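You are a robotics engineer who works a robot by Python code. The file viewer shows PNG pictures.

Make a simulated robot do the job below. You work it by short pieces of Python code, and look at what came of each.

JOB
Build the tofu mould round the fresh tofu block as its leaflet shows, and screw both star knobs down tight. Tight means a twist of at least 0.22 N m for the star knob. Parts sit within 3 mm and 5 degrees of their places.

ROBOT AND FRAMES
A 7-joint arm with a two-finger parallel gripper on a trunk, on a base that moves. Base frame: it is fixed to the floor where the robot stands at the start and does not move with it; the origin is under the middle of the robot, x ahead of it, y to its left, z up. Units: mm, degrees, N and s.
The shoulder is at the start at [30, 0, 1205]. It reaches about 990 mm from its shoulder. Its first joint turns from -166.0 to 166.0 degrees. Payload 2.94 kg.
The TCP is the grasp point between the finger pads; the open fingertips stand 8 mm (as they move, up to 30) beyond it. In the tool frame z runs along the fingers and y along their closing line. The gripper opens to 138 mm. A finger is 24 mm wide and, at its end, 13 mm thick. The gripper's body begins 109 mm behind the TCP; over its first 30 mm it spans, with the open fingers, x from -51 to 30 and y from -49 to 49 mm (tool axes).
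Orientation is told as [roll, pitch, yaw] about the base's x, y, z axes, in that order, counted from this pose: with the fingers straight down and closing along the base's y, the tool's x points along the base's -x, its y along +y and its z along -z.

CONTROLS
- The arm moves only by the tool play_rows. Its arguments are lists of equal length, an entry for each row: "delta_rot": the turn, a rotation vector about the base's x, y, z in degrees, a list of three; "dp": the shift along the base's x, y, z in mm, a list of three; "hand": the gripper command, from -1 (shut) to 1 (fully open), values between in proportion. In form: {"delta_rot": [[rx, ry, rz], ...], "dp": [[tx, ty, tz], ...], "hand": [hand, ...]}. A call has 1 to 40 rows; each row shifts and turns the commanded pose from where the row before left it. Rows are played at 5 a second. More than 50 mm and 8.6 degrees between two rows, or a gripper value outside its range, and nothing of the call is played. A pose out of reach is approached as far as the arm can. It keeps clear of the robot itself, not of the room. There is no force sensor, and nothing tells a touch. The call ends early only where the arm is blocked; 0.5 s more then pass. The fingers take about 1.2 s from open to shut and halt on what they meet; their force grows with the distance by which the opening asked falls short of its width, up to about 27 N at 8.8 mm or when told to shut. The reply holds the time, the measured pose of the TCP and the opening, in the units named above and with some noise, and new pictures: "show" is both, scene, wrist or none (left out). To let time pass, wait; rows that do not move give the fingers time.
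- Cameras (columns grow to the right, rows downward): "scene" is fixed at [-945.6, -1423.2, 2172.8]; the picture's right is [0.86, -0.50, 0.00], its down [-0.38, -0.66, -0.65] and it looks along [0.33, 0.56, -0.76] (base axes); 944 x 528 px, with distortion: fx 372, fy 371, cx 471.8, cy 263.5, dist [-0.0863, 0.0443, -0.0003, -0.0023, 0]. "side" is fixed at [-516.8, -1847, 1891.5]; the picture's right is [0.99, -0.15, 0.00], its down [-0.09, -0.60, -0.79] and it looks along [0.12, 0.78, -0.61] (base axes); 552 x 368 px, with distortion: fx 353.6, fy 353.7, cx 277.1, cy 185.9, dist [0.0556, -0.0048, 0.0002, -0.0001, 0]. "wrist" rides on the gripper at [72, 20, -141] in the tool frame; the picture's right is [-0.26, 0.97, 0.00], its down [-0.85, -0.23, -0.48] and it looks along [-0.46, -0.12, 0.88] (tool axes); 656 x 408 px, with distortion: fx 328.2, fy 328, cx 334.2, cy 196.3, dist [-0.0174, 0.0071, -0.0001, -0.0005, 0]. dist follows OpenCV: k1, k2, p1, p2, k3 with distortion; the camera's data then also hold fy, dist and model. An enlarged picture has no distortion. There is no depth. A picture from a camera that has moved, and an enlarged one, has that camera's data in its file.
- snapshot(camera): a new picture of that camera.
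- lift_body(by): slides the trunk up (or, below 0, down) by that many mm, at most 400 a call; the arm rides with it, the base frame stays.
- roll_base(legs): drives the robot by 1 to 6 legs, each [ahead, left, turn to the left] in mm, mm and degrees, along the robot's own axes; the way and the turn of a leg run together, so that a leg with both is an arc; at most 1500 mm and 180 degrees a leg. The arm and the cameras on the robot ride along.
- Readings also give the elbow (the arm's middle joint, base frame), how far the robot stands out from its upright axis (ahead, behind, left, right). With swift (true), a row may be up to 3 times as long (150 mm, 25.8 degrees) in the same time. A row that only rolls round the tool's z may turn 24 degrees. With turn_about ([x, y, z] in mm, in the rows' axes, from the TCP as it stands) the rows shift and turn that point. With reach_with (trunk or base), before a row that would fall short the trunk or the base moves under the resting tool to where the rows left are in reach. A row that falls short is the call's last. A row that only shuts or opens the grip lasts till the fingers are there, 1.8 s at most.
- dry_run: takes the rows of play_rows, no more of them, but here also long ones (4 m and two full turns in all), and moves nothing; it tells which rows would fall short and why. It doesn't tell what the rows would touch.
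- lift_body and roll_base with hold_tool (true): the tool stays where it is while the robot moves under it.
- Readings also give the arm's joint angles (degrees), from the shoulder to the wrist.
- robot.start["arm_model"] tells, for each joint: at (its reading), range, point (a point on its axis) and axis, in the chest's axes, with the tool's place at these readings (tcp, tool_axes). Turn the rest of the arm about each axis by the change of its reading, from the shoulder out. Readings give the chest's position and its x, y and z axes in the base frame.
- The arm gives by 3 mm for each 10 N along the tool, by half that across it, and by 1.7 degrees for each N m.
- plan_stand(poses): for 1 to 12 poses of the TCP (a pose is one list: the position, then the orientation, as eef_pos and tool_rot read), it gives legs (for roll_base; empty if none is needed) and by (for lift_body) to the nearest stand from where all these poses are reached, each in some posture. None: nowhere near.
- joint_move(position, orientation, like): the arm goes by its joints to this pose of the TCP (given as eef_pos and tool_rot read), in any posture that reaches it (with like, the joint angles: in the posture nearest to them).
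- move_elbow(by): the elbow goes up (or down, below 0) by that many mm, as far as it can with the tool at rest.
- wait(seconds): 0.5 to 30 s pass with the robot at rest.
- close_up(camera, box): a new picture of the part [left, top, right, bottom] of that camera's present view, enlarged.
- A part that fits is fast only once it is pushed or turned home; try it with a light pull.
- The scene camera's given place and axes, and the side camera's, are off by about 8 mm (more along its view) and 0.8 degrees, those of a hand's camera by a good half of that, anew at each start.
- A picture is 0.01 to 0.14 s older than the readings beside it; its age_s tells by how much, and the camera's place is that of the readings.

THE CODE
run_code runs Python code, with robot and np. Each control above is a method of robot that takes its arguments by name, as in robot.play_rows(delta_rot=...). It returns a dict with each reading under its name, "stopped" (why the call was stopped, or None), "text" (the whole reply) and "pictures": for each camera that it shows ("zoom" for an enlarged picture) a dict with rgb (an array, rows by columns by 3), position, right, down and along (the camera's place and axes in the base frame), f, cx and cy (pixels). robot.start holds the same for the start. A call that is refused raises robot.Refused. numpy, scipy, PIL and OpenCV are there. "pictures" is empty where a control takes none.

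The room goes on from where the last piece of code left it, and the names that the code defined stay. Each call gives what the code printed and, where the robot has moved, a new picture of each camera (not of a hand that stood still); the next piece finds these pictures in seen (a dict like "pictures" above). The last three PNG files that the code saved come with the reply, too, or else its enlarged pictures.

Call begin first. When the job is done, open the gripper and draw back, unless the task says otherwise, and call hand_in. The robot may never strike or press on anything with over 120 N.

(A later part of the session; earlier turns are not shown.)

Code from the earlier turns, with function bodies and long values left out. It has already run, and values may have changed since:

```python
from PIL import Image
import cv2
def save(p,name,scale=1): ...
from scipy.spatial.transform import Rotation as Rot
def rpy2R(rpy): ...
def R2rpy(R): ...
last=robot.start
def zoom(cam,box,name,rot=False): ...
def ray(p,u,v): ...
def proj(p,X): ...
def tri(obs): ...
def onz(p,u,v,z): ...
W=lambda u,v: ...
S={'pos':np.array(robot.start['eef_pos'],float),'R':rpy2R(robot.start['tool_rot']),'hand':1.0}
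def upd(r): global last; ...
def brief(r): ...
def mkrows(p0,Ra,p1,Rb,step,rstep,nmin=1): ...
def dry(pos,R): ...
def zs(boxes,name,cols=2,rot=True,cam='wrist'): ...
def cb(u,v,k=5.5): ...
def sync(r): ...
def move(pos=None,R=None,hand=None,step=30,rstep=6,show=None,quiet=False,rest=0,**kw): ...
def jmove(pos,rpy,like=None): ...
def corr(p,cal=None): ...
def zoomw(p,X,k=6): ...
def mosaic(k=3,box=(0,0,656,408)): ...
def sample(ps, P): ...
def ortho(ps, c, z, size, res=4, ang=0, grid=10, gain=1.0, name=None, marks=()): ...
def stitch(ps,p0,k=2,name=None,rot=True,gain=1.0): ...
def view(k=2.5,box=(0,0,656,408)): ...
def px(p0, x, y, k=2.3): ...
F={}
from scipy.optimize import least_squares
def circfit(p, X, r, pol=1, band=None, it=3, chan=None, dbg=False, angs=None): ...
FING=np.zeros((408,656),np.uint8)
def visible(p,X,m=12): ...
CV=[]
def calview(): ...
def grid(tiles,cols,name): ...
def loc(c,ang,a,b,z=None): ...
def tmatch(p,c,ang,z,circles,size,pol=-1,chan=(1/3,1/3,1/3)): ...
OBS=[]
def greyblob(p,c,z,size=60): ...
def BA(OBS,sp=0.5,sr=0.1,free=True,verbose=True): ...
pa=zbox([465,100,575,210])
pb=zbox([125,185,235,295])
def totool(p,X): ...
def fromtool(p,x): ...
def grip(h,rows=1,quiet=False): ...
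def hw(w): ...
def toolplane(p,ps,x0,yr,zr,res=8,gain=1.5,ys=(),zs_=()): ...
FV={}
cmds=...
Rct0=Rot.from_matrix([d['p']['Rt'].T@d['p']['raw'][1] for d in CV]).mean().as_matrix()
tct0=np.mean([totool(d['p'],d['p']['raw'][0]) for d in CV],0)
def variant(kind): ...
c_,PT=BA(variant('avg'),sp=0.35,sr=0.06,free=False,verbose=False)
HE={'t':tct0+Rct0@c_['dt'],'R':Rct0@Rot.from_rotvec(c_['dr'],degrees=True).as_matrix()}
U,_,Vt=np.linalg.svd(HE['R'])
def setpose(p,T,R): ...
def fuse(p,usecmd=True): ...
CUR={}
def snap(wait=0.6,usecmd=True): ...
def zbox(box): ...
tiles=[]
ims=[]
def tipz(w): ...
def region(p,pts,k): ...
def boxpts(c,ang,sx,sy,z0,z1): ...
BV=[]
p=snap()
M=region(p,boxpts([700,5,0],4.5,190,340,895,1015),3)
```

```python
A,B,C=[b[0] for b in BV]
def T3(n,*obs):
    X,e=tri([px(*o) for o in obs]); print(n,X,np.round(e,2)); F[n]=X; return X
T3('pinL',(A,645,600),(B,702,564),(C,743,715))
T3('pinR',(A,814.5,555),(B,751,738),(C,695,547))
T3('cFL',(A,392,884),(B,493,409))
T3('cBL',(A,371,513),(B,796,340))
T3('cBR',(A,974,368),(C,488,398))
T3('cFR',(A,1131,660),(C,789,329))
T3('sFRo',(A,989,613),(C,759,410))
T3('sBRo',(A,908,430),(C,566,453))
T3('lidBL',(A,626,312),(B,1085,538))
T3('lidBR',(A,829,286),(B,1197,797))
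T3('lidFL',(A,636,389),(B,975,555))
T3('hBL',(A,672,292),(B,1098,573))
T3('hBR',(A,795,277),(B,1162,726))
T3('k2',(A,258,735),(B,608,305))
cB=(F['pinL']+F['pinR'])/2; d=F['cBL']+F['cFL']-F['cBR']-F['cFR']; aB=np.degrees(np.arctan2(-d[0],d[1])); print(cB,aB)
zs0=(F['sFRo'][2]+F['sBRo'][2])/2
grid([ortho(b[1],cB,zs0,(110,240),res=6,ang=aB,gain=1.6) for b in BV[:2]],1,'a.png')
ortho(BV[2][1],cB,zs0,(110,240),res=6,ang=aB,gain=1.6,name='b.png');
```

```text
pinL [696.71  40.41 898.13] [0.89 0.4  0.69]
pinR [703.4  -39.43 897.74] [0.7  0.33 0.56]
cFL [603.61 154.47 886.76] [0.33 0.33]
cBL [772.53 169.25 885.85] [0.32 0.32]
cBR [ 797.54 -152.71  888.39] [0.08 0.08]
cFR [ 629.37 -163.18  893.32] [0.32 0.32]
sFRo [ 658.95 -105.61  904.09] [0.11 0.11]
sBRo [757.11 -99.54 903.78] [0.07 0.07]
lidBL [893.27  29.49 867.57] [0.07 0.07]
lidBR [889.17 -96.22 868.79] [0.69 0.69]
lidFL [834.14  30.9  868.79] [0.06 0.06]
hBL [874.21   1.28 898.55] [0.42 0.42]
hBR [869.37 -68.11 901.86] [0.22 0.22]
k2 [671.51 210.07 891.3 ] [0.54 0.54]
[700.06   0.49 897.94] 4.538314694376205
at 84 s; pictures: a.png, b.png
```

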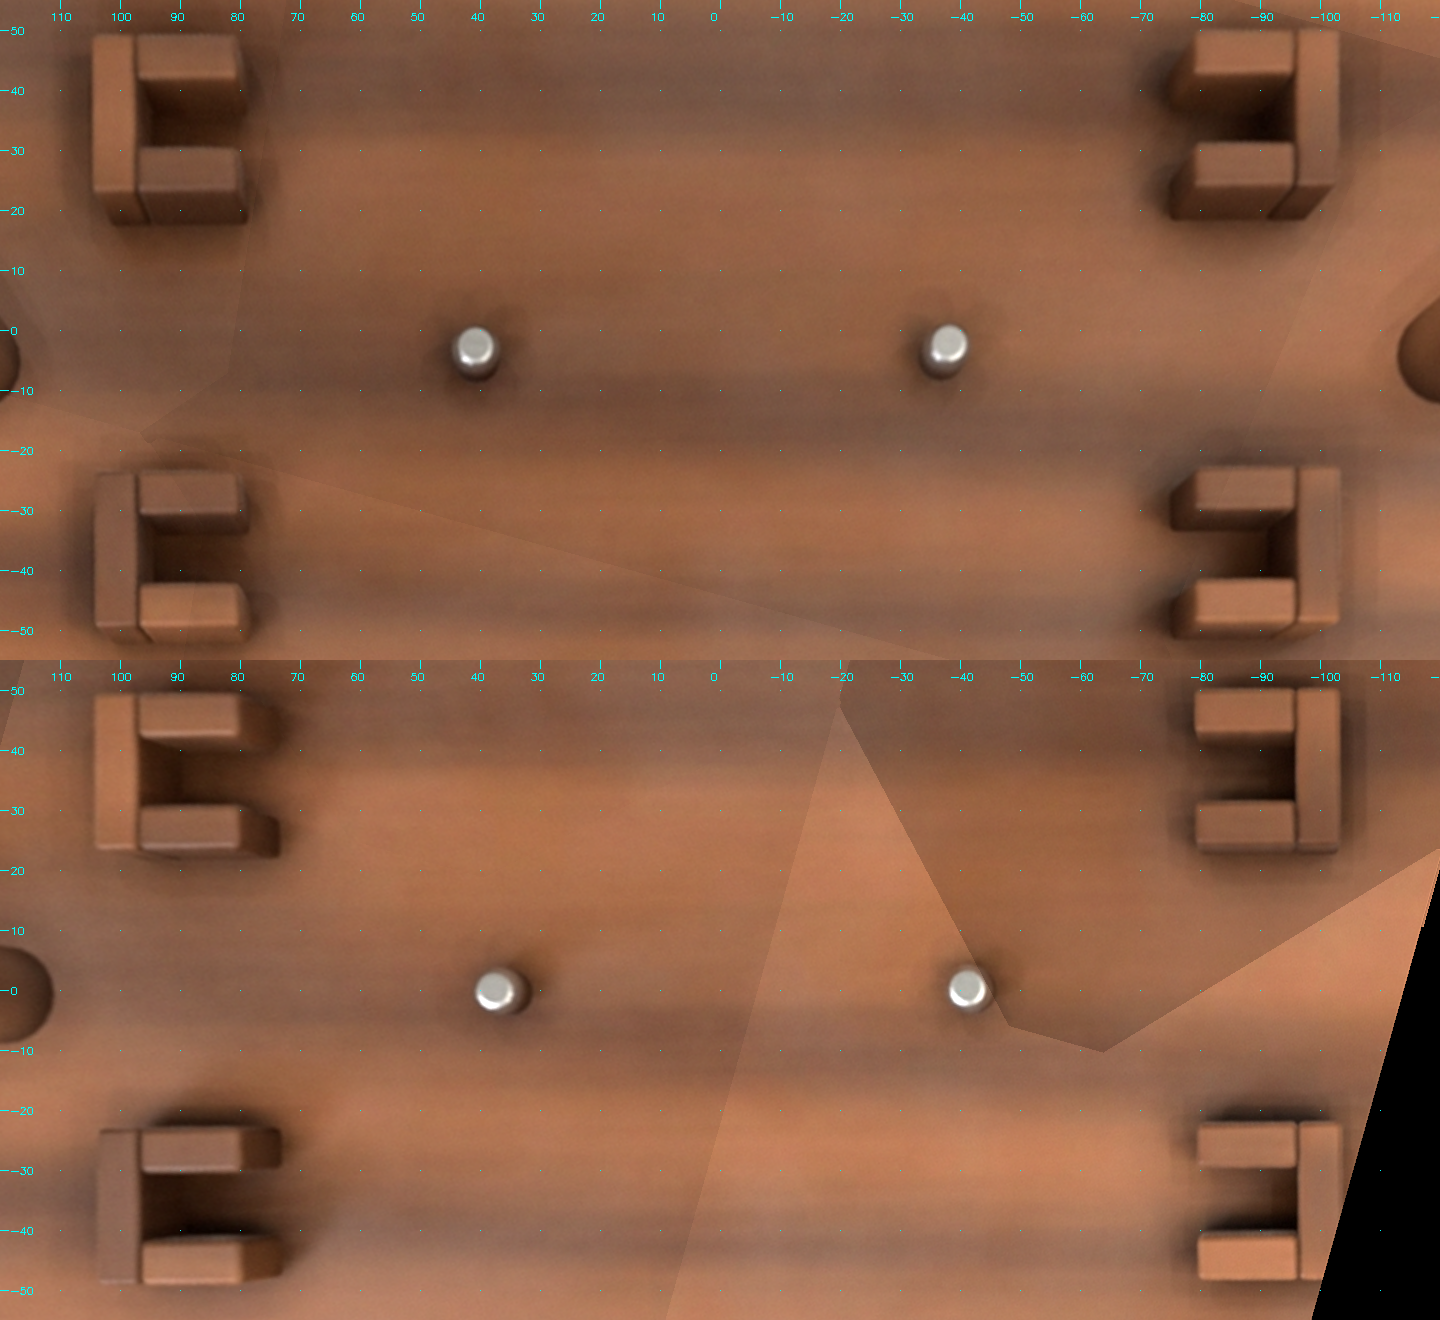

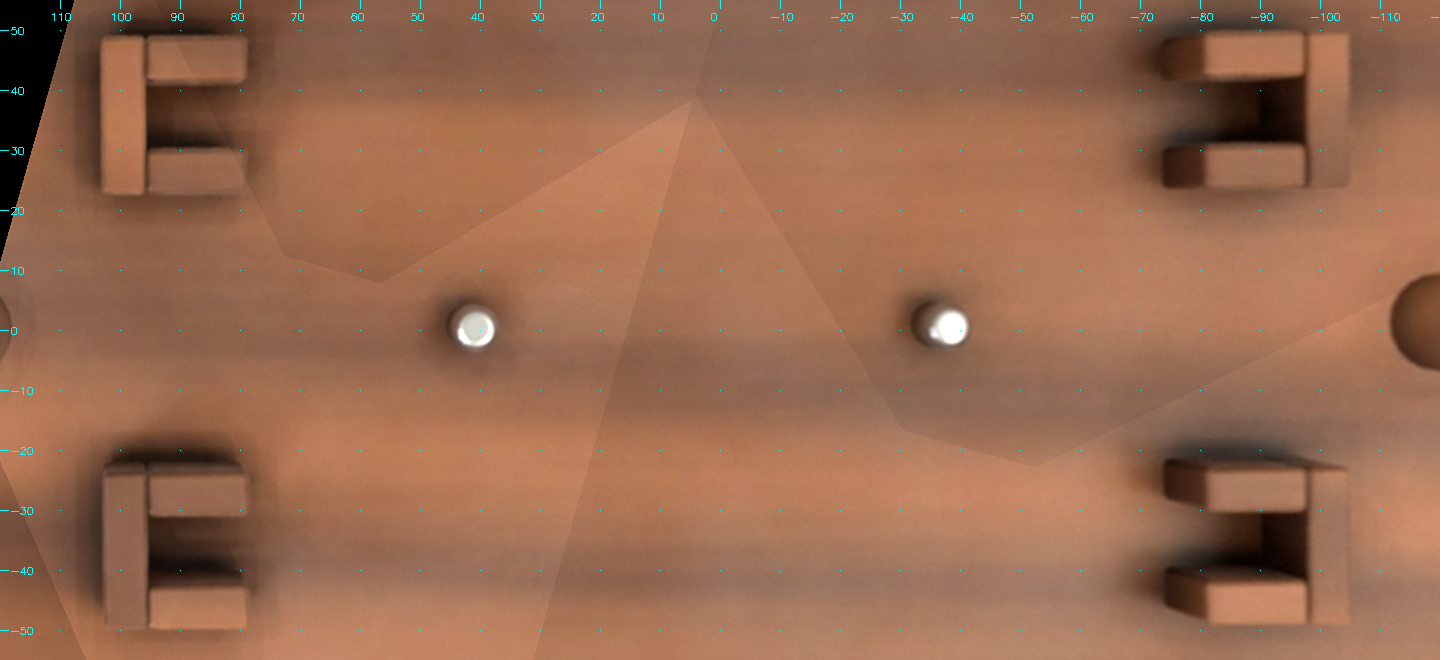

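```python
cB=np.array([700.3,0.4,890.]); aB=4.75
move([680,250,1100],[0,0,4.75],hand=hw(24),step=40,rstep=8)
p=snap(); im=toolplane(p,p,12,(-70,70),(-100,40),res=5,ys=range(-60,61,10),zs_=range(-100,40,10)); Image.fromarray(im).save('c.png')
TV=[]
move([590,480,1010],[0,0,4.75],hand=1,step=40,rstep=8)
p=snap(); M=mosaic(2.5); TV.append((p,M)); stitch(M,p,2.3,'a.png')
move([630,430,1020],[0,0,94.75],step=40,rstep=8)
p=snap(); M=mosaic(2.5); TV.append((p,M)); stitch(M,p,2.3,'b.png');
```

```text
t 86.9 pos [ 678.2  249.8 1099.9] rot [-0.2  0.2  4.8] w 24.6 | cmd [ 680.  250. 1100.] [0.   0.   4.75] stopped None
t 89.3 pos [ 589.4  479.6 1009.9] rot [-0.2 -0.2  4.5] w 137.7 | cmd [ 590.  480. 1010.] [0.   0.   4.75] stopped None
t 92.8 pos [ 627.8  430.4 1020.8] rot [ 0.3 -0.1 94.6] w 137.7 | cmd [ 630.  430. 1020.] [ 0.    0.   94.75] stopped None
at 93 s; pictures: scene, wrist, side, c.png, a.png, b.png
```

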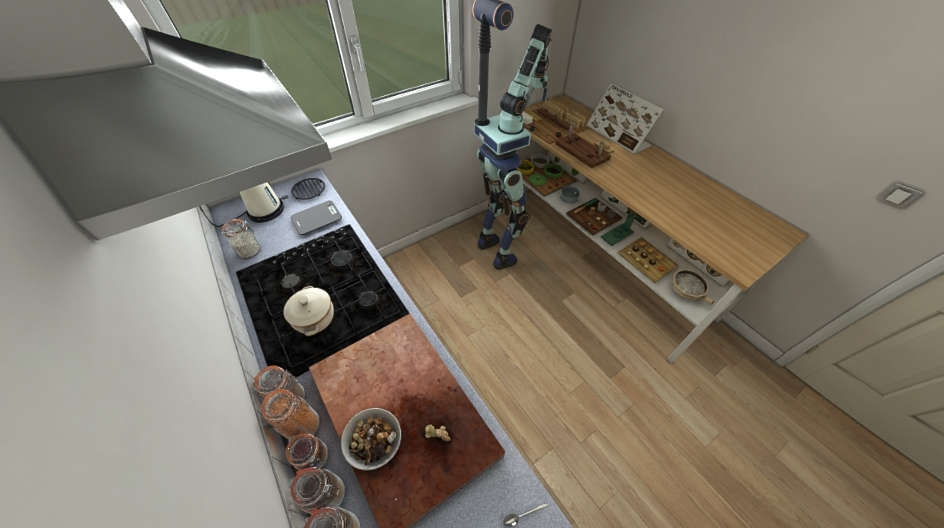

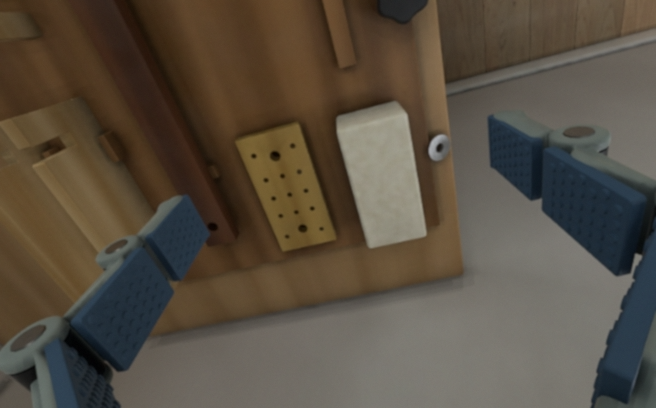

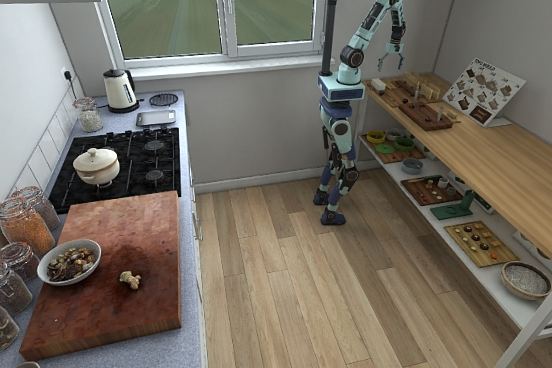

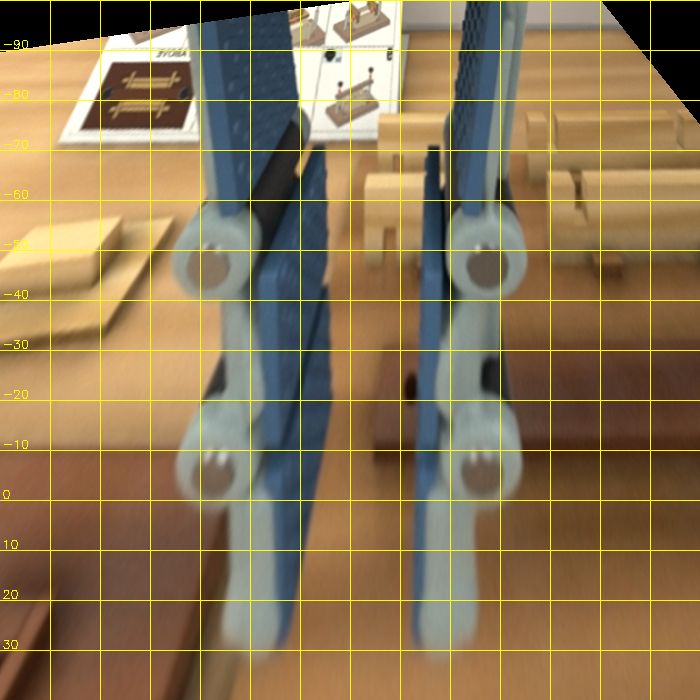

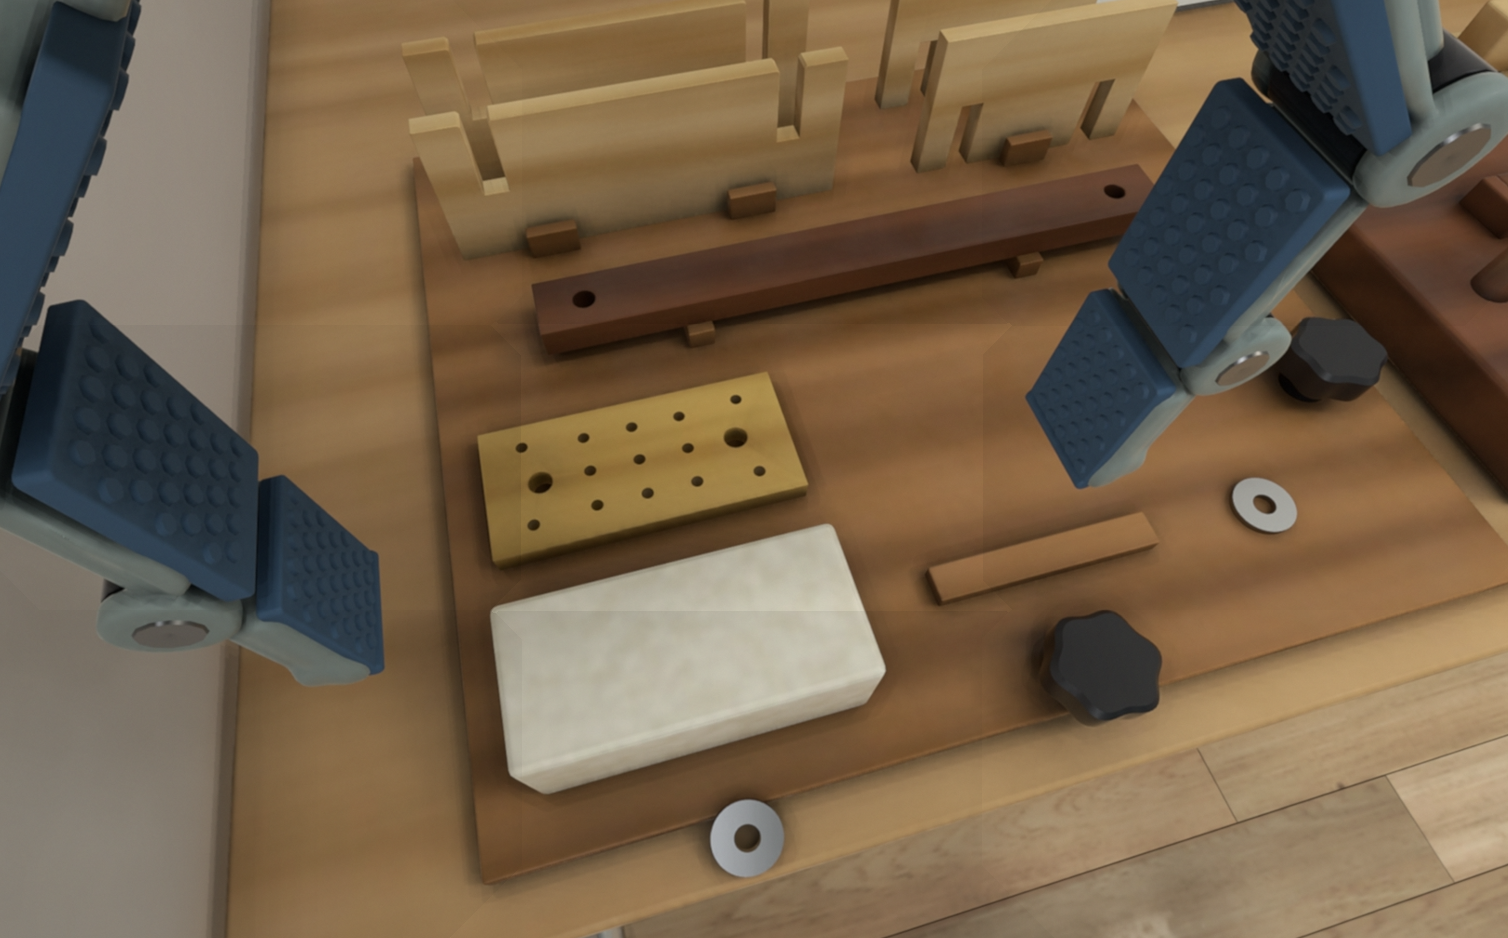

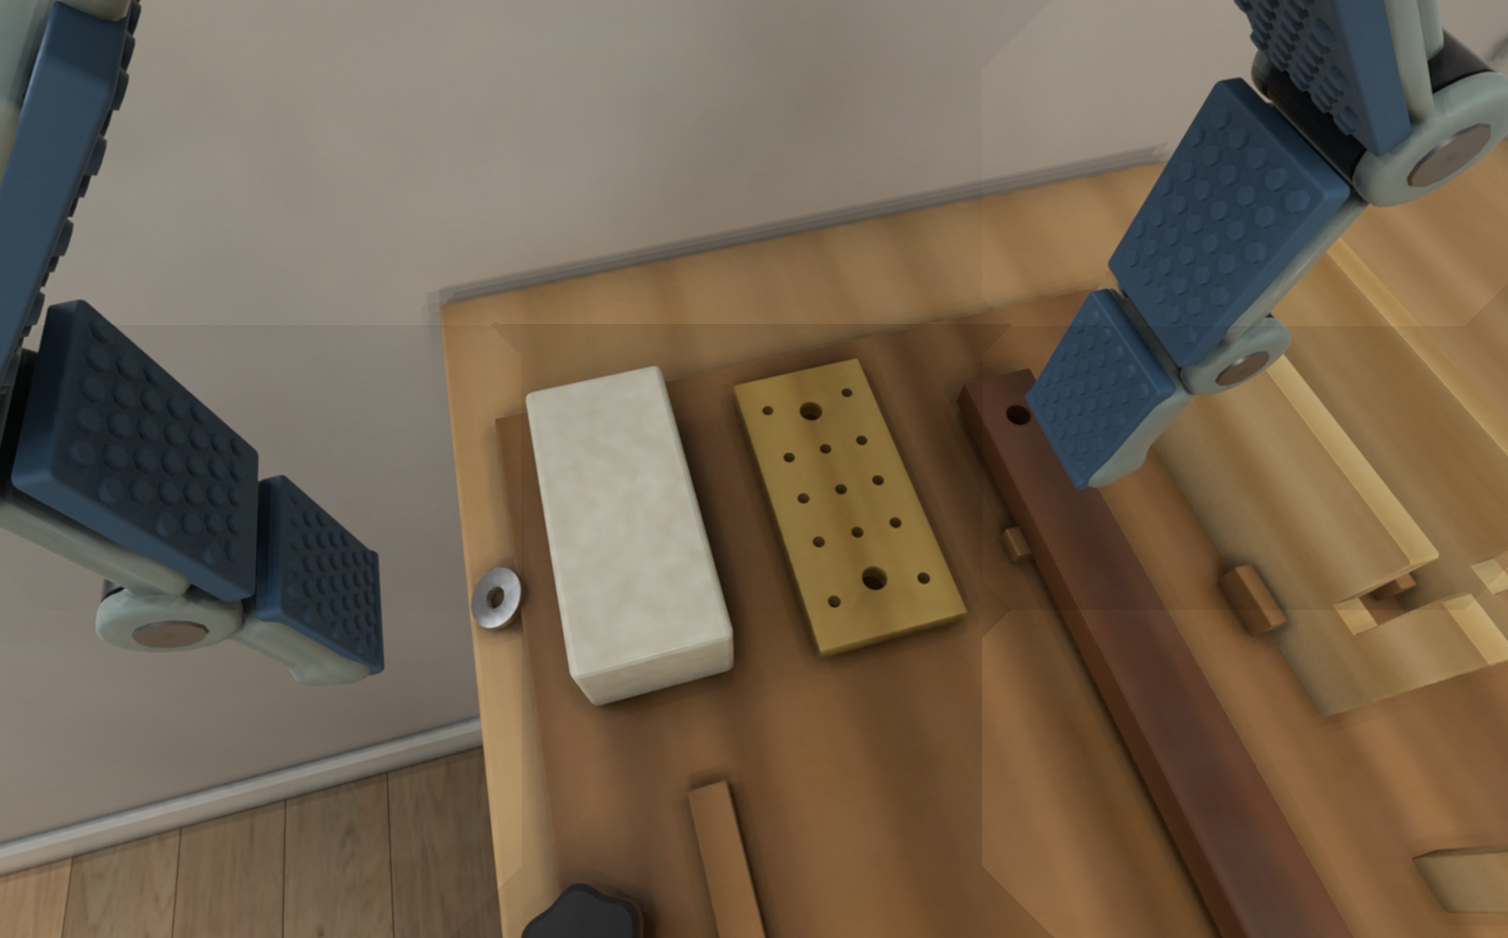

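```python
A,B=[b[0] for b in TV]
T3('tBL',(A,491,607),(B,659,365));T3('tBR',(A,832,524),(B,733,630));T3('tFR',(A,886,669),(B,572,674));T3('tFL',(A,510,772),(B,526,396))
T3('tFRb',(A,866,702),(B,596,705))
T3('dBL',(A,478,436),(B,857,359));T3('dBR',(A,768,373),(B,966,612));T3('dFR',(A,807,484),(B,819,649));T3('dFL',(A,494,559),(B,734,386))
T3('dFRb',(A,806,494),(B,822,656))
T3('d0',(A,540,482),(B,810,411));T3('d1',(A,735,437),(B,874,578))
T3('trFL',(A,484,881),(B,496,420)); T3('w1',(A,747,837),(B,496,597))
T3('stFL',(A,939,597),(B,689,790))
T3('l1Rt',(A,777,66),(B,1407,565));T3('l1slot',(A,778,141),(B,1355,635));T3('l1Rb',(A,833,190),(B,1326,714))
T3('barLh',(A,583,298),(B,1018,414))
cT=np.mean([F[k] for k in('tBL','tBR','tFR','tFL')],0); print(cT)
cD=(PT['d0']+PT['d1'])/2; d=PT['d0']-PT['d1']; aD=np.degrees(np.arctan2(-d[0],d[1])); print(cD,aD)
grid([ortho(b[1],cT,cT[2],(80,150),res=5,ang=aD) for b in TV]+[ortho(b[1],cD,cD[2],(80,150),res=5,ang=aD) for b in TV],2,'a.png')
```

```text
tBL [620.18 553.94 908.85] [0.42 0.42]
tBR [627.76 439.8  910.42] [1.42 1.42]
tFR [575.65 435.81 911.44] [0.45 0.45]
tFL [567.7  549.87 908.83] [0.5 0.5]
tFRb [575.71 435.66 868.05] [0.64 0.64]
dBL [709.25 564.79 877.24] [0.33 0.33]
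dBR [717.18 440.74 877.98] [0.56 0.56]
dFR [659.64 437.39 879.36] [0.31 0.31]
dFL [651.67 560.18 878.35] [0.23 0.23]
dFRb [661.27 437.02 868.82] [0.93 0.93]
d0 [681.6  540.85 878.2 ] [0.11 0.11]
d1 [687.43 460.81 878.02] [0.17 0.17]
trFL [544.64 570.72 867.23] [0.15 0.15]
w1 [541.11 485.66 867.13] [0.44 0.44]
stFL [605.47 399.77 875.31] [0.06 0.06]
l1Rt [829.91 413.08 940.27] [1.5 1.5]
l1slot [849.89 405.13 886.97] [2.31 2.31]
l1Rb [833.57 380.93 869.9 ] [1.41 1.41]
barLh [761.24 513.5  892.52] [0.13 0.13]
[597.82 494.85 909.88]
[684.09 501.45 878.49] 4.095380920564534
at 93 s; pictures: a.png
```

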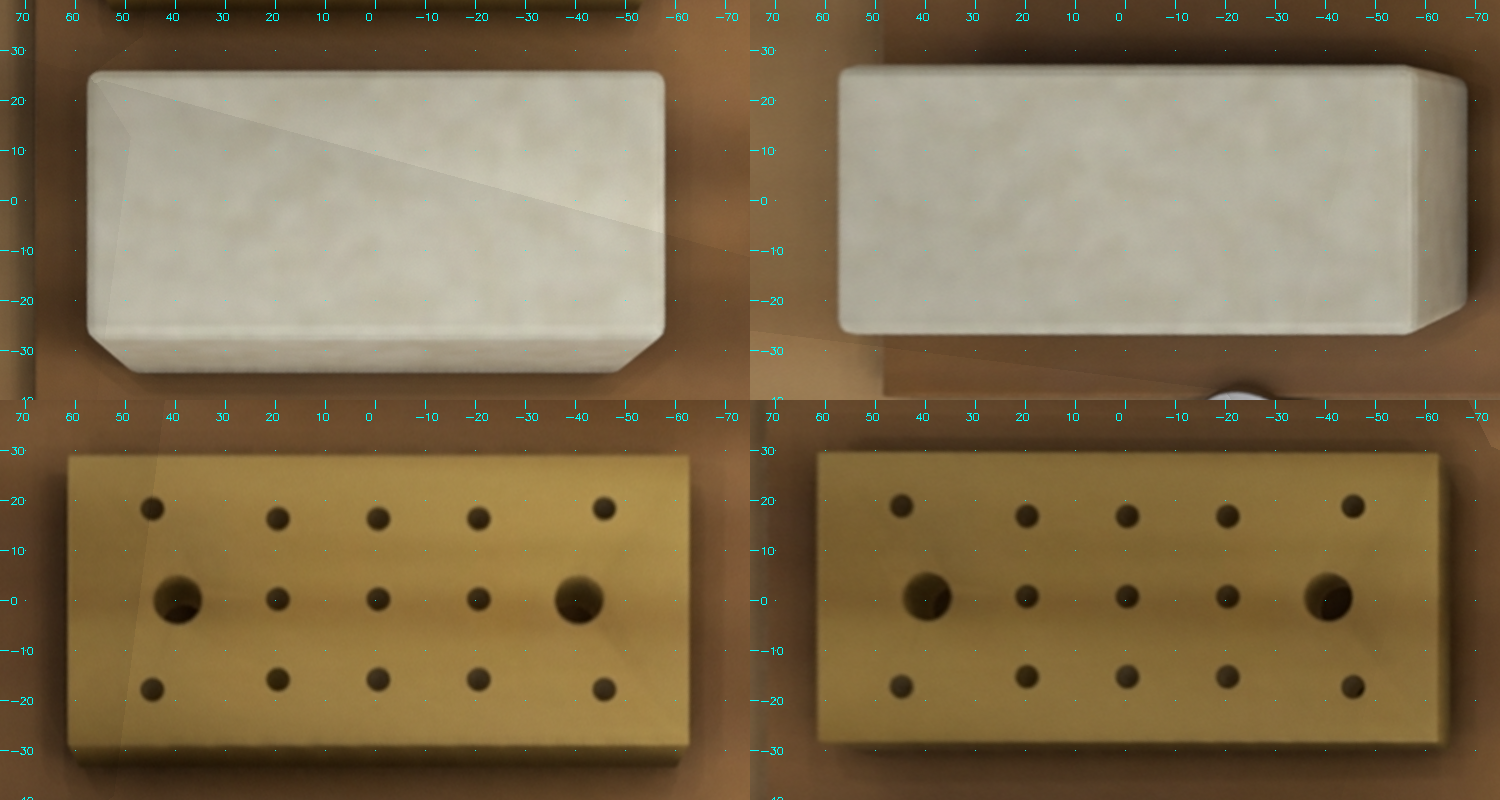

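```python
cD=np.array([684.4,501.0,878.3]); aD=4.1
move(loc(cD,aD,0.5,0,1000),[0,0,aD+90],hand=hw(67),step=30)
move(loc(cD,aD,0.5,0,945),step=20)
def platefit(p,c,ang,k=2.5,verbose=True):
    q=zoomw(p,c,k); pts=[];mod=[]
    c0=tmatch(q,c,ang,c[2],HOLES,(80,140))
    for a,b,r in HOLES:
        X=loc(c0,ang,a,b)
        u,v=proj(q,X)[0]
        if not(15<u<640 and 15<v<396): continue
        cc,rr,e,inl=circfit(q,X,r,band=1.2)
        if inl>0.85 and abs(rr-r)<0.3: pts.append(proj(q,cc)[0]); mod.append([a,b,0])
    K=np.array([[q['f'],0,q['cx']],[0,q['f'],q['cy']],[0,0,1]]); mod=np.array(mod,float); pts=np.array(pts)
    def f(x): return (proj(q,x[:3]+mod@(Rot.from_rotvec([x[4],x[5],0],degrees=True)*Rot.from_euler('z',x[3],degrees=True)).as_matrix().T)-pts).ravel()
    s=least_squares(f,[*c0,ang,0,0])
    if verbose: print('plate',s.x,len(mod),'rms px',np.sqrt((s.fun**2).mean()))
    return s.x,q
HOLES=[(0,40,4.85),(0,-40,4.85)]+[(a,b,2.4) for a in(-16,0,16) for b in(-20,0,20)]+[(a,b,2.4) for a in(-18,18) for b in(-45,45)]
p=snap(); x,q=platefit(p,cD,aD); print(p['tcp'],R2rpy(p['Rt']),totool(p,x[:3])); save(q,'a.png')
```

```text
t 94.6 pos [ 684.1  501.4 1000.9] rot [-0.1  0.1 94.2] w 66.4 | cmd [ 684.9   501.04 1000.  ] [ 0.   0.  94.1] stopped None
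t 95.6 pos [683.6 501.3 944.4] rot [-0.2  0.  94.2] w 66.4 | cmd [684.9  501.04 945.  ] [ 0.   0.  94.1] stopped None
plate [684.46 501.16 879.38   4.04  -0.08  -0.06] 14 rms px 0.12385468191150298
[683.58 501.92 944.88] [-0.15 -0.11 94.22] [ 0.95 -0.64 65.5 ]
at 96 s; pictures: scene, wrist, side, a.png
```

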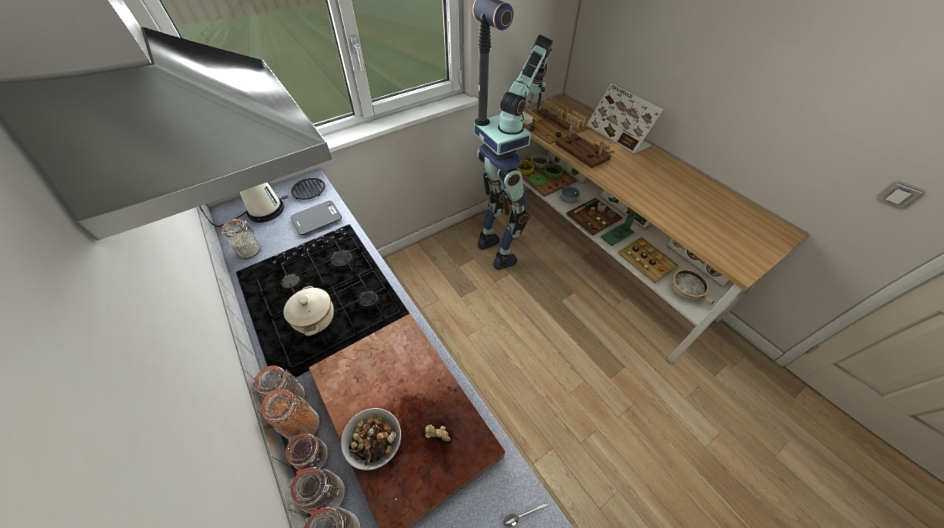

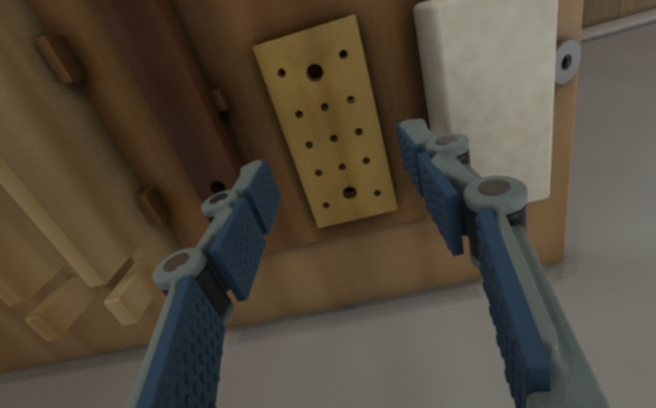

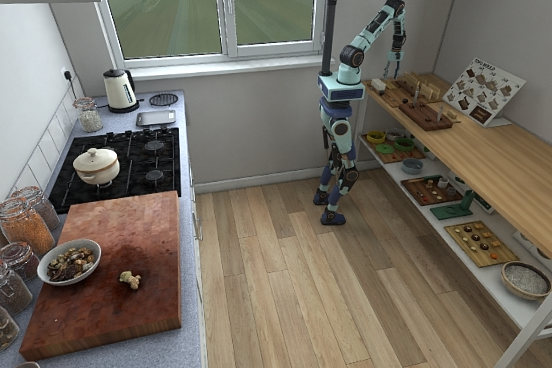

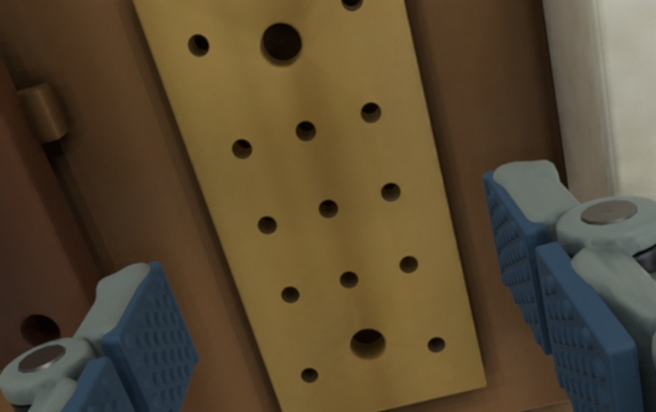

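```python
move(S['pos']+[0.8,-0.6,-45],step=10)
p=snap(); x,q=platefit(p,cD,aD,k=2); print(p['tcp'],R2rpy(p['Rt']),totool(p,x[:3]))
grip(hw(48),3)
p=snap(); x,q=platefit(p,x[:3],aD,k=2); print(p['tcp'],R2rpy(p['Rt']),totool(p,x[:3]),last['grip_width']); pl_t=totool(p,x[:3])
move(S['pos']+[0,0,50],step=10)
p=snap(); x,q=platefit(p,fromtool(p,pl_t),aD,k=2); print(p['tcp'],R2rpy(p['Rt']),totool(p,x[:3]),last['grip_width']); pl_t=totool(p,x[:3]); save(q,'a.png')
```

```text
t 97.5 pos [684.  500.7 900.8] rot [-0.2 -0.1 94.2] w 66.4 | cmd [685.7  500.44 900.  ] [ 0.   0.  94.1] stopped None
plate [684.46 501.02 880.16   4.    -0.06  -0.08] 14 rms px 0.13965281272211993
[684.48 501.07 900.52] [-0.16 -0.09 94.18] [ 0.08  0.07 20.36]
t 99.3 pos [683.8 500.6 900.5] rot [-0.2 -0.1 94.2] w 57.9 | cmd [685.7  500.44 900.  ] [ 0.   0.  94.1] stopped None
plate [684.44 501.01 880.12   4.    -0.06  -0.07] 14 rms px 0.12316017436350461
[684.48 501.07 900.59] [-0.16 -0.09 94.18] [ 0.09  0.1  20.47] 57.9
t 101.3 pos [682.7 501.3 949.5] rot [-0.2 -0.1 94.2] w 57.9 | cmd [685.7  500.44 950.  ] [ 0.   0.  94.1] stopped None
plate [682.28 501.88 929.39   3.99  -0.01  -0.11] 14 rms px 0.18408301910854138
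[682.34 501.95 949.88] [-0.14 -0.1  94.19] [ 0.1   0.12 20.49] 57.9
at 102 s; pictures: scene, wrist, side, a.png
```

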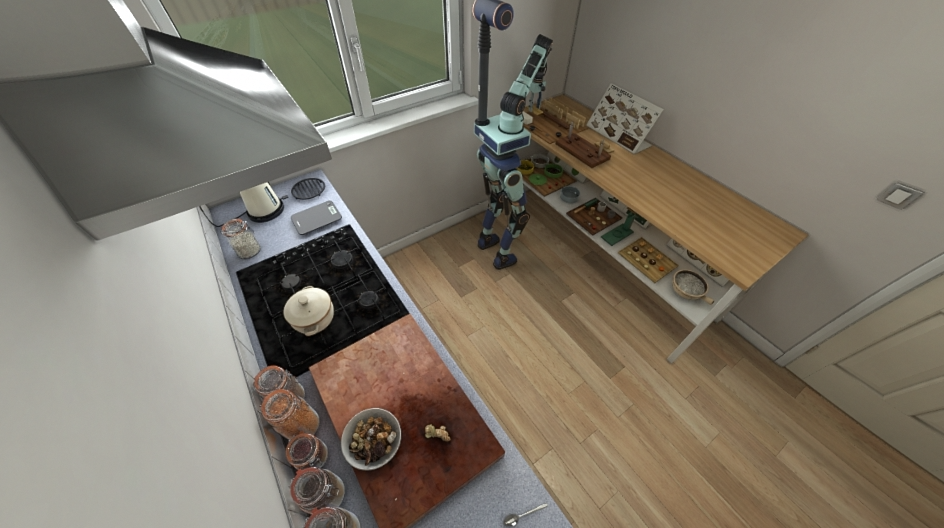

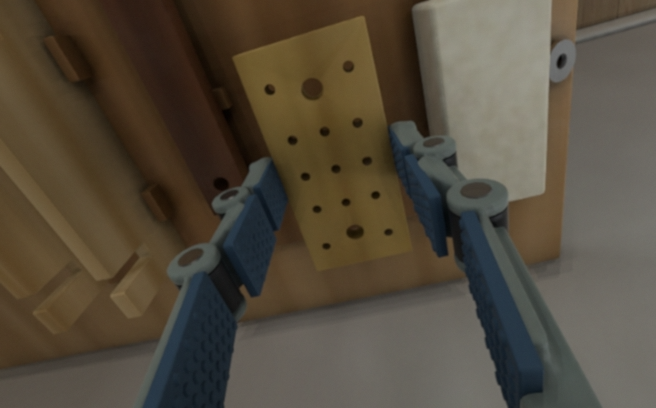

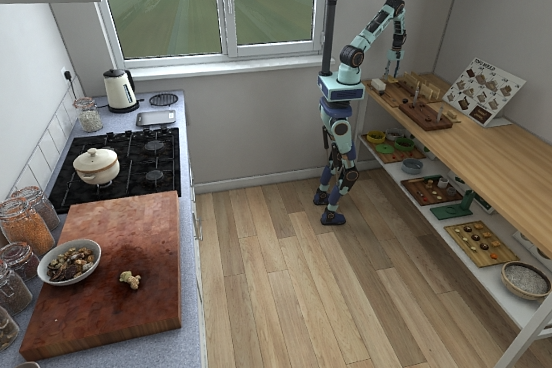

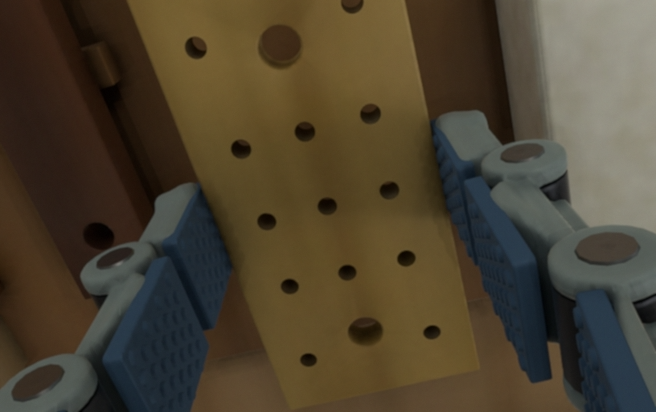

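```python
def meas():
    p=snap(usecmd=False); return p
def goto(pos,R=None,tol=0.45,n=3,step=30,rstep=6,verbose=True,**kw):
    # move, then trim by the measured pose; S stays the bookkeeping of the command
    pos=np.array(pos,float); R=S['R'] if R is None else np.array(R,float)
    if R.shape==(3,): R=rpy2R(R)
    move(pos,R,step=step,rstep=rstep,quiet=True,**kw)
    for i in range(n+1):
        p=meas(); e=pos-p['tcp']; er=Rot.from_matrix(R@p['Rt'].T).as_rotvec(degrees=True)
        if verbose: print('  err',e,er)
        if (np.linalg.norm(e[:2])<tol and abs(e[2])<1.0 and np.abs(er).max()<0.2) or i==n: break
        S['pos']=p['tcp'].copy(); S['R']=p['Rt'].copy(); move(pos,R,quiet=True)
    return p
def orthoM(ps,c,z,size,lines=(),circles=(),res=6,ang=0,gain=1.5,**kw):
    im=ortho(ps,c,z,size,res=res,ang=ang,gain=gain,**kw); H,Wd=im.shape[:2]
    P=lambda a,b:(int(round((Wd/2-b*res-.5)*16)),int(round((H/2-a*res-.5)*16)))
    for (a0,b0,a1,b1) in lines: cv2.line(im,P(a0,b0),P(a1,b1),(0,255,0),1,cv2.LINE_AA,4)
    for a,b,r in circles: cv2.circle(im,P(a,b),int(r*res*16),(0,255,0),1,cv2.LINE_AA,4)
    return im
def rect(a0,a1,b0,b1): return [(a0,b0,a0,b1),(a1,b0,a1,b1),(a0,b0,a1,b0),(a0,b1,a1,b1)]
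SOCK=[]
for sa in(-1,1):
    for sb in(-1,1):
        SOCK+=rect(sa*23.2,sa*49.2,sb*96.3,sb*103.3)+rect(sa*23.2,sa*30.2,sb*80,sb*96.3)+rect(sa*42.2,sa*49.2,sb*80,sb*96.3)
sync(last)
move([684,480,1080],step=30,quiet=True)
p=goto(loc(cB,aB,0,0,1080),[0,0,aB+90.15],n=1)
p=goto(loc(cB,aB,0,0,960),step=20)
M=mosaic(2.5,(150,0,520,330)); x,q=platefit(p,fromtool(p,pl_t),aB,k=2)
Image.fromarray(orthoM(M,cB,904,(120,280),SOCK,ang=aB,res=5)).save('a.png')
```

```text
err [-1.22  1.73  0.39] [0.18 0.12 0.11]
  err [ 0.26 -1.31 -0.47] [-0.02 -0.31  0.07]
  err [ 0.76 -0.93 -1.48] [ 0.02 -0.27  0.04]
  err [-0.36  0.84  0.29] [-0.01 -0.33  0.02]
  err [ 0.6  -0.87  1.16] [-0.26  0.41  0.06]
  err [-0.37 -0.41 -1.71] [0.2  0.15 0.02]
plate [700.64   0.68 941.11   4.7   -0.31  -0.08] 14 rms px 0.1026218652150606
at 114 s; pictures: scene, wrist, side, a.png
```

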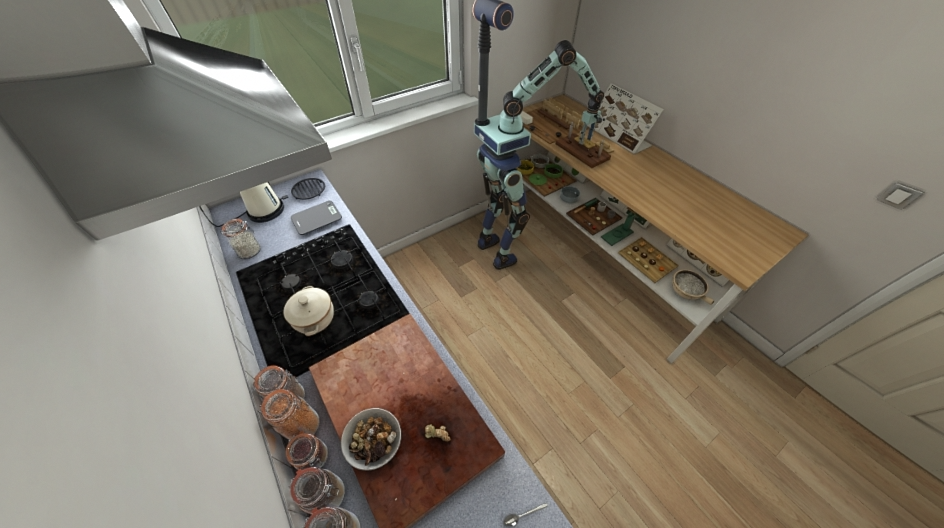

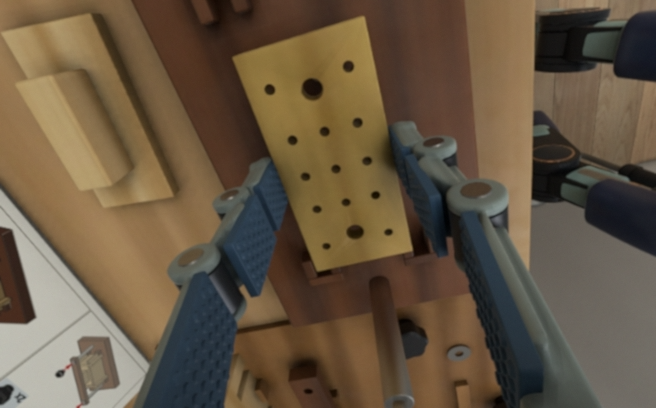

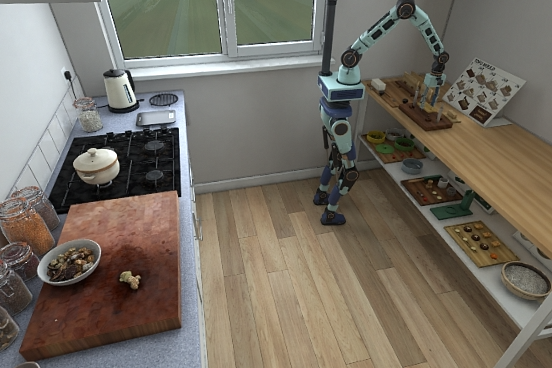

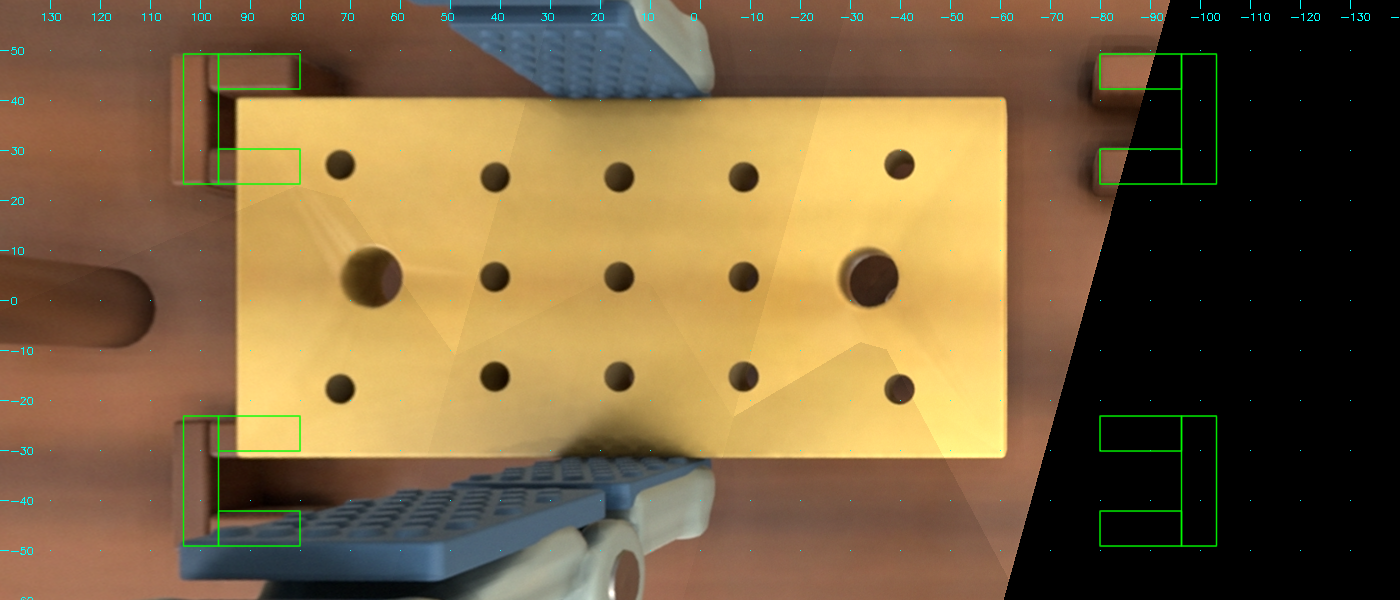

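```python
from scipy.ndimage import gaussian_filter1d
def Rz(a): return Rot.from_euler('z',a,degrees=True).as_matrix()
def hitbox(o,P,c,R,h,eps=0.4):
    # does the sight line o->P pass through the box (centre c, axes R, half sizes h)?
    oo=R.T@(o-c); PP=(P-c)@R; d=PP-oo; L=np.linalg.norm(d,axis=1); d=np.where(np.abs(d)<1e-9,1e-9,d)
    t1=(-h-oo)/d; t2=(h-oo)/d; tn=np.minimum(t1,t2).max(1); tf=np.maximum(t1,t2).min(1)
    return (tn<tf)&(tn<1-eps/L)&(tf>0)
def fingerboxes(p):
    w=p['w']; tz=tipz(w); out=[]
    for s in(-1,1):
        out.append((fromtool(p,[0,s*(w/2+6.5),tz-17]),p['Rt'],np.array([13.5,8,19.5])))
        out.append((fromtool(p,[0,s*(w/2+12),tz-37]),p['Rt'],np.array([14,12,11.])))
        if w<75:
            out.append((fromtool(p,[0,s*(w/2+11),tz-65]),p['Rt'],np.array([14,14,26.])))
            out.append((fromtool(p,[0,s*(w/4+22),-85]),p['Rt'],np.array([14,14+abs(w-24)/4,30.])))
    return out
def pts_on(segs,ds=2.0,trim=1.2):
    # index and fraction of sample points
    L=np.linalg.norm(segs[:,1]-segs[:,0],axis=1); I=[];Tt=[]
    for i,l in enumerate(L):
        n=max(1,int((l-2*trim)/max(ds,l/25))); t=np.array([0.5]) if n==1 else np.linspace(trim/l,1-trim/l,n)
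        I+= [i]*n; Tt+=list(t)
    return np.array(I),np.array(Tt)
def findedges(p,pics,P,D,rng,occ,thr=0.025):
    o=p['position']; v=P-o; v/=np.linalg.norm(v,axis=1)[:,None]
    n=np.cross(v,D); nn=np.linalg.norm(n,axis=1); ok=nn>0.15; n/=np.maximum(nn,1e-6)[:,None]
    for sh in(-1,0,1):
        for bx in occ: 
            if sh==0 or len(bx)==3: ok&=~hitbox(o,P+sh*rng*n,*bx[:3])
    uv=proj(p,P); ok&=(uv[:,0]>4)&(uv[:,0]<652)&(uv[:,1]>4)&(uv[:,1]<404)&((P-o)@p['along']>20)
    if p['w']>120:
        ok&=FING[np.clip(uv[:,1],0,407).astype(int),np.clip(uv[:,0],0,655).astype(int)]==0
    s=np.arange(-rng-0.6,rng+0.601,0.06); off=np.full(len(P),np.nan); done=np.zeros(len(P),bool)
    for q in sorted(pics,key=lambda q:-q['f']):
        H,Wd=q['rgb'].shape[:2]; u0=proj(q,P+n*s[0]);u1=proj(q,P+n*s[-1])
        k=ok&~done
        for u in(u0,u1): k&=(u[:,0]>3)&(u[:,0]<Wd-4)&(u[:,1]>3)&(u[:,1]<H-4)
        if not k.any(): continue
        done|=k; I=0
        for t in(-0.7,-0.35,0,0.35,0.7): I=I+sample(q,P[k][:,None]+s[None,:,None]*n[k][:,None]+t*D[k][:,None])/5
        Lg=np.log(np.maximum(I,0)+25); G=np.linalg.norm(gaussian_filter1d(Lg,3,axis=1,order=1,mode='nearest'),axis=2)/0.06
        pk=np.zeros_like(G,bool); pk[:,1:-1]=(G[:,1:-1]>=G[:,:-2])&(G[:,1:-1]>G[:,2:]); pk&=(np.abs(s)<=rng)[None]
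        Sc=np.where(pk,G*np.exp(-0.5*(s/(0.8*rng))**2),0); j=Sc.argmax(1); g=G[np.arange(len(j)),j]
        off[k]=np.where((Sc.max(1)>0)&(g>thr*3),s[j],np.nan)
    good=~np.isnan(off); Q=P+np.nan_to_num(off)[:,None]*n
    pl=np.cross(Q-o,D); pl/=np.maximum(np.linalg.norm(pl,axis=1),1e-9)[:,None]
    return good,pl,Q   # sight plane normals through the camera
def shifted(p,pics,e):
    R=Rot.from_rotvec(e[:3],degrees=True).as_matrix()@p['Rt']; T=p['tcp']+e[3:]
    return setpose(p,T,R),[setpose(q,T,R) for q in pics]
def edgefit(views,model,x0,sd,occf=None,sp=0.6,sr=0.07,rngs=(3,1.6,1,0.8),verbose=True,sig=0.6,ds=2.0):
    # model(x,cam)->segments; views=[(p,pics)]
    x0=np.array(x0,float); sd=np.array(sd,float); nx=len(x0); q=np.concatenate([x0,np.zeros(6*len(views))]); dbg=[]
    for rng in rngs:
        data=[];dbg=[]
        for i,(p,pics) in enumerate(views):
            e=q[nx+6*i:nx+6*i+6]; p2,pics2=shifted(p,pics,e); sg=model(q[:nx],p['position']); I,Tt=pts_on(sg,ds)
            P=sg[I,0]+(sg[I,1]-sg[I,0])*Tt[:,None]; D=sg[I,1]-sg[I,0]; D/=np.linalg.norm(D,axis=1)[:,None]
            occ=fingerboxes(p2)+(occf(q[:nx],p2) if occf else [])
            good,pl,Q=findedges(p2,pics2,P,D,rng,occ)
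            data.append((I[good],Tt[good],pl[good]@p2['Rt'])); dbg.append(Q[good])
        def f(q,raw=False):
            out=[]
            for i,(p,pics) in enumerate(views):
                e=q[nx+6*i:nx+6*i+6]; R=Rot.from_rotvec(e[:3],degrees=True).as_matrix()@p['Rt']; o=p['tcp']+e[3:]+R@HE['t']
                I,Tt,pl=data[i]; sg=model(q[:nx],p['position']); P=sg[I,0]+(sg[I,1]-sg[I,0])*Tt[:,None]
                out.append((((P-o)@R)*pl).sum(1))
            r=np.concatenate(out)
            if raw: return r
            c=0.12+0.15*rng; r=np.sign(r)*c*np.sqrt(np.log1p((r/c)**2))
            E=q[nx:].reshape(-1,6)
            return np.concatenate([r/sig,(q[:nx]-x0)/sd,E[:,:3].ravel()/sr,E[:,3:].ravel()/sp])
        s=least_squares(f,q); q=s.x
    r=f(q,True); cs=np.sqrt(np.diag(np.linalg.inv(s.jac.T@s.jac)))
    if verbose:
        print('  fit n',len(r),'med %.2f'%np.median(np.abs(r)),'x',q[:nx],'sd',cs[:nx])
        if sp>0.01: print('  view corr',q[nx:].reshape(-1,6), 'sd',cs[nx:nx+6])
    return q[:nx],[shifted(p,pics,q[nx+6*i:nx+6*i+6]) for i,(p,pics) in enumerate(views)],dbg
def L3(lines,z): return [[[a0,b0,z],[a1,b1,z]] for a0,b0,a1,b1 in lines]
def circ3(a,b,z,r,n=16): 
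    t=np.linspace(0,2*np.pi,n+1); r=r/np.cos(np.pi/n); return [[[a+r*np.cos(t[i]),b+r*np.sin(t[i]),z],[a+r*np.cos(t[i+1]),b+r*np.sin(t[i+1]),z]] for i in range(n)]
def cyl3(a,b,z0,z1,r,cam):
    d=np.array([a-cam[0],b-cam[1]]); L=np.linalg.norm(d); t0=np.arctan2(-d[1],-d[0]); dt=np.arccos(min(r/L,0.99))
    return [[[a+r*np.cos(t),b+r*np.sin(t),z0],[a+r*np.cos(t),b+r*np.sin(t),z1]] for t in(t0-dt,t0+dt)]
def basemodel(x,cam):
    cx,cy,ang,zs,ac,hi,ho,b0,b1,b2,zb,ha,hb,bp,rp,zp,rs=x
    R=Rz(ang); c=np.array([cx,cy,0]); cl=R.T@(cam-c); sg=[]
    for sa in(-1,1):
        for sb in(-1,1):
            a=sa*ac
            sg+=L3([(a-ho,sb*b0,a-ho,sb*b2),(a+ho,sb*b0,a+ho,sb*b2),(a-hi,sb*b0,a-hi,sb*b1),(a+hi,sb*b0,a+hi,sb*b1),(a-ho,sb*b2,a+ho,sb*b2),(a-ho,sb*b1,a+ho,sb*b1),(a-ho,sb*b0,a-hi,sb*b0),(a+hi,sb*b0,a+ho,sb*b0)],zs)
    sg+=L3(rect(-ha,ha,-hb,hb),zb)
    for sb in(-1,1): sg+=cyl3(0,sb*bp,zb+3,zp-2,rp,cl)+circ3(0,sb*bp,zp,rp)+cyl3(0,sb*bp,zp+3,zp+24,rs,cl)
    return np.array(sg)@R.T+c
A,B,C=[b[0] for b in BV]
for n,(pp,u,v),b in(('postL',(B,640,292),127),('postR',(C,631,277),-127),('studL',(B,632.5,243),127),('studR',(C,623,227),-127)):
    o,d=ray(*px(pp,u,v)); Rb=Rz(aB); ol=Rb.T@(o-cB*[1,1,0]); dl=Rb.T@d; print(n,ol+dl*(b-ol[1])/dl[1])
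```

```text
postL [  0.03 127.   986.07]
postR [  -0.01 -127.    987.05]
studL [   0.14  127.   1012.48]
studR [  -0.34 -127.   1013.64]
at 114 s; pictures: none, as the robot has not moved
```

```python
XB=np.array([700.3,0.4,4.75,904,36.2,6,13,80,96.3,103.3,890,85,160,127,8,986.5,4])
def postocc(x,p): return [(loc([x[0],x[1],0],x[2],0,sb*x[13],936),Rz(x[2]),np.array([5,5,48.]),0) for sb in(-1,1)]
XB1,vs,dbg=edgefit(BV,basemodel,XB,[1,1,.3,1.5,.5,.5,.5,.5,.5,.5,3,2,2,1,.5,2,.3],postocc,sp=0.5)
def overlay(p,pics,segs,name,k=2.3,pts=None,gain=1.3,crop=None):
    im=stitch(pics,p,k,rot=False,gain=gain); q={kk:vv for kk,vv in p.items() if kk not in('dist','fy')}
    f=lambda X:np.round(((proj(q,X)+.5)*k-.5)*16).astype(int)
    for s in segs:
        if min((s-p['position'])@p['along'])<20: continue
        a,b=f(s); cv2.line(im,tuple(map(int,a)),tuple(map(int,b)),(0,255,0),1,cv2.LINE_AA,4)
    if pts is not None and len(pts):
        for a in f(pts): cv2.circle(im,tuple(map(int,a)),16,(255,0,0),-1,cv2.LINE_AA,4)
    if crop is None:
        ys,xs=np.where(im.sum(-1)>0); crop=[xs.min()/k,ys.min()/k,xs.max()/k,ys.max()/k]
    im=im[int(crop[1]*k):int(crop[3]*k),int(crop[0]*k):int(crop[2]*k)]
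    Image.fromarray(im[::-1,::-1].copy()).save(name)
overlay(*vs[1],basemodel(XB1,vs[1][0]['position']),'a.png',k=3,crop=[220,0,460,320])
```

```text
fit n 1126 med 0.10 x [700.19   0.51   4.81 904.96  36.25   5.65  12.97  79.57  96.06 103.54 889.29  85.09 160.54 127.7    8.4  985.55   3.9 ] sd [0.3  0.31 0.04 0.62 0.08 0.06 0.06 0.18 0.18 0.2  0.74 0.2  0.39 0.26 0.06 0.58 0.11]
  view corr [[-0.04  0.    0.    0.31 -0.46  0.05]
 [-0.02  0.03 -0.01 -0.32 -0.01  0.29]
 [ 0.03  0.    0.    0.03  0.44 -0.36]] sd [0.05 0.06 0.05 0.35 0.33 0.33]
at 114 s; pictures: a.png
```

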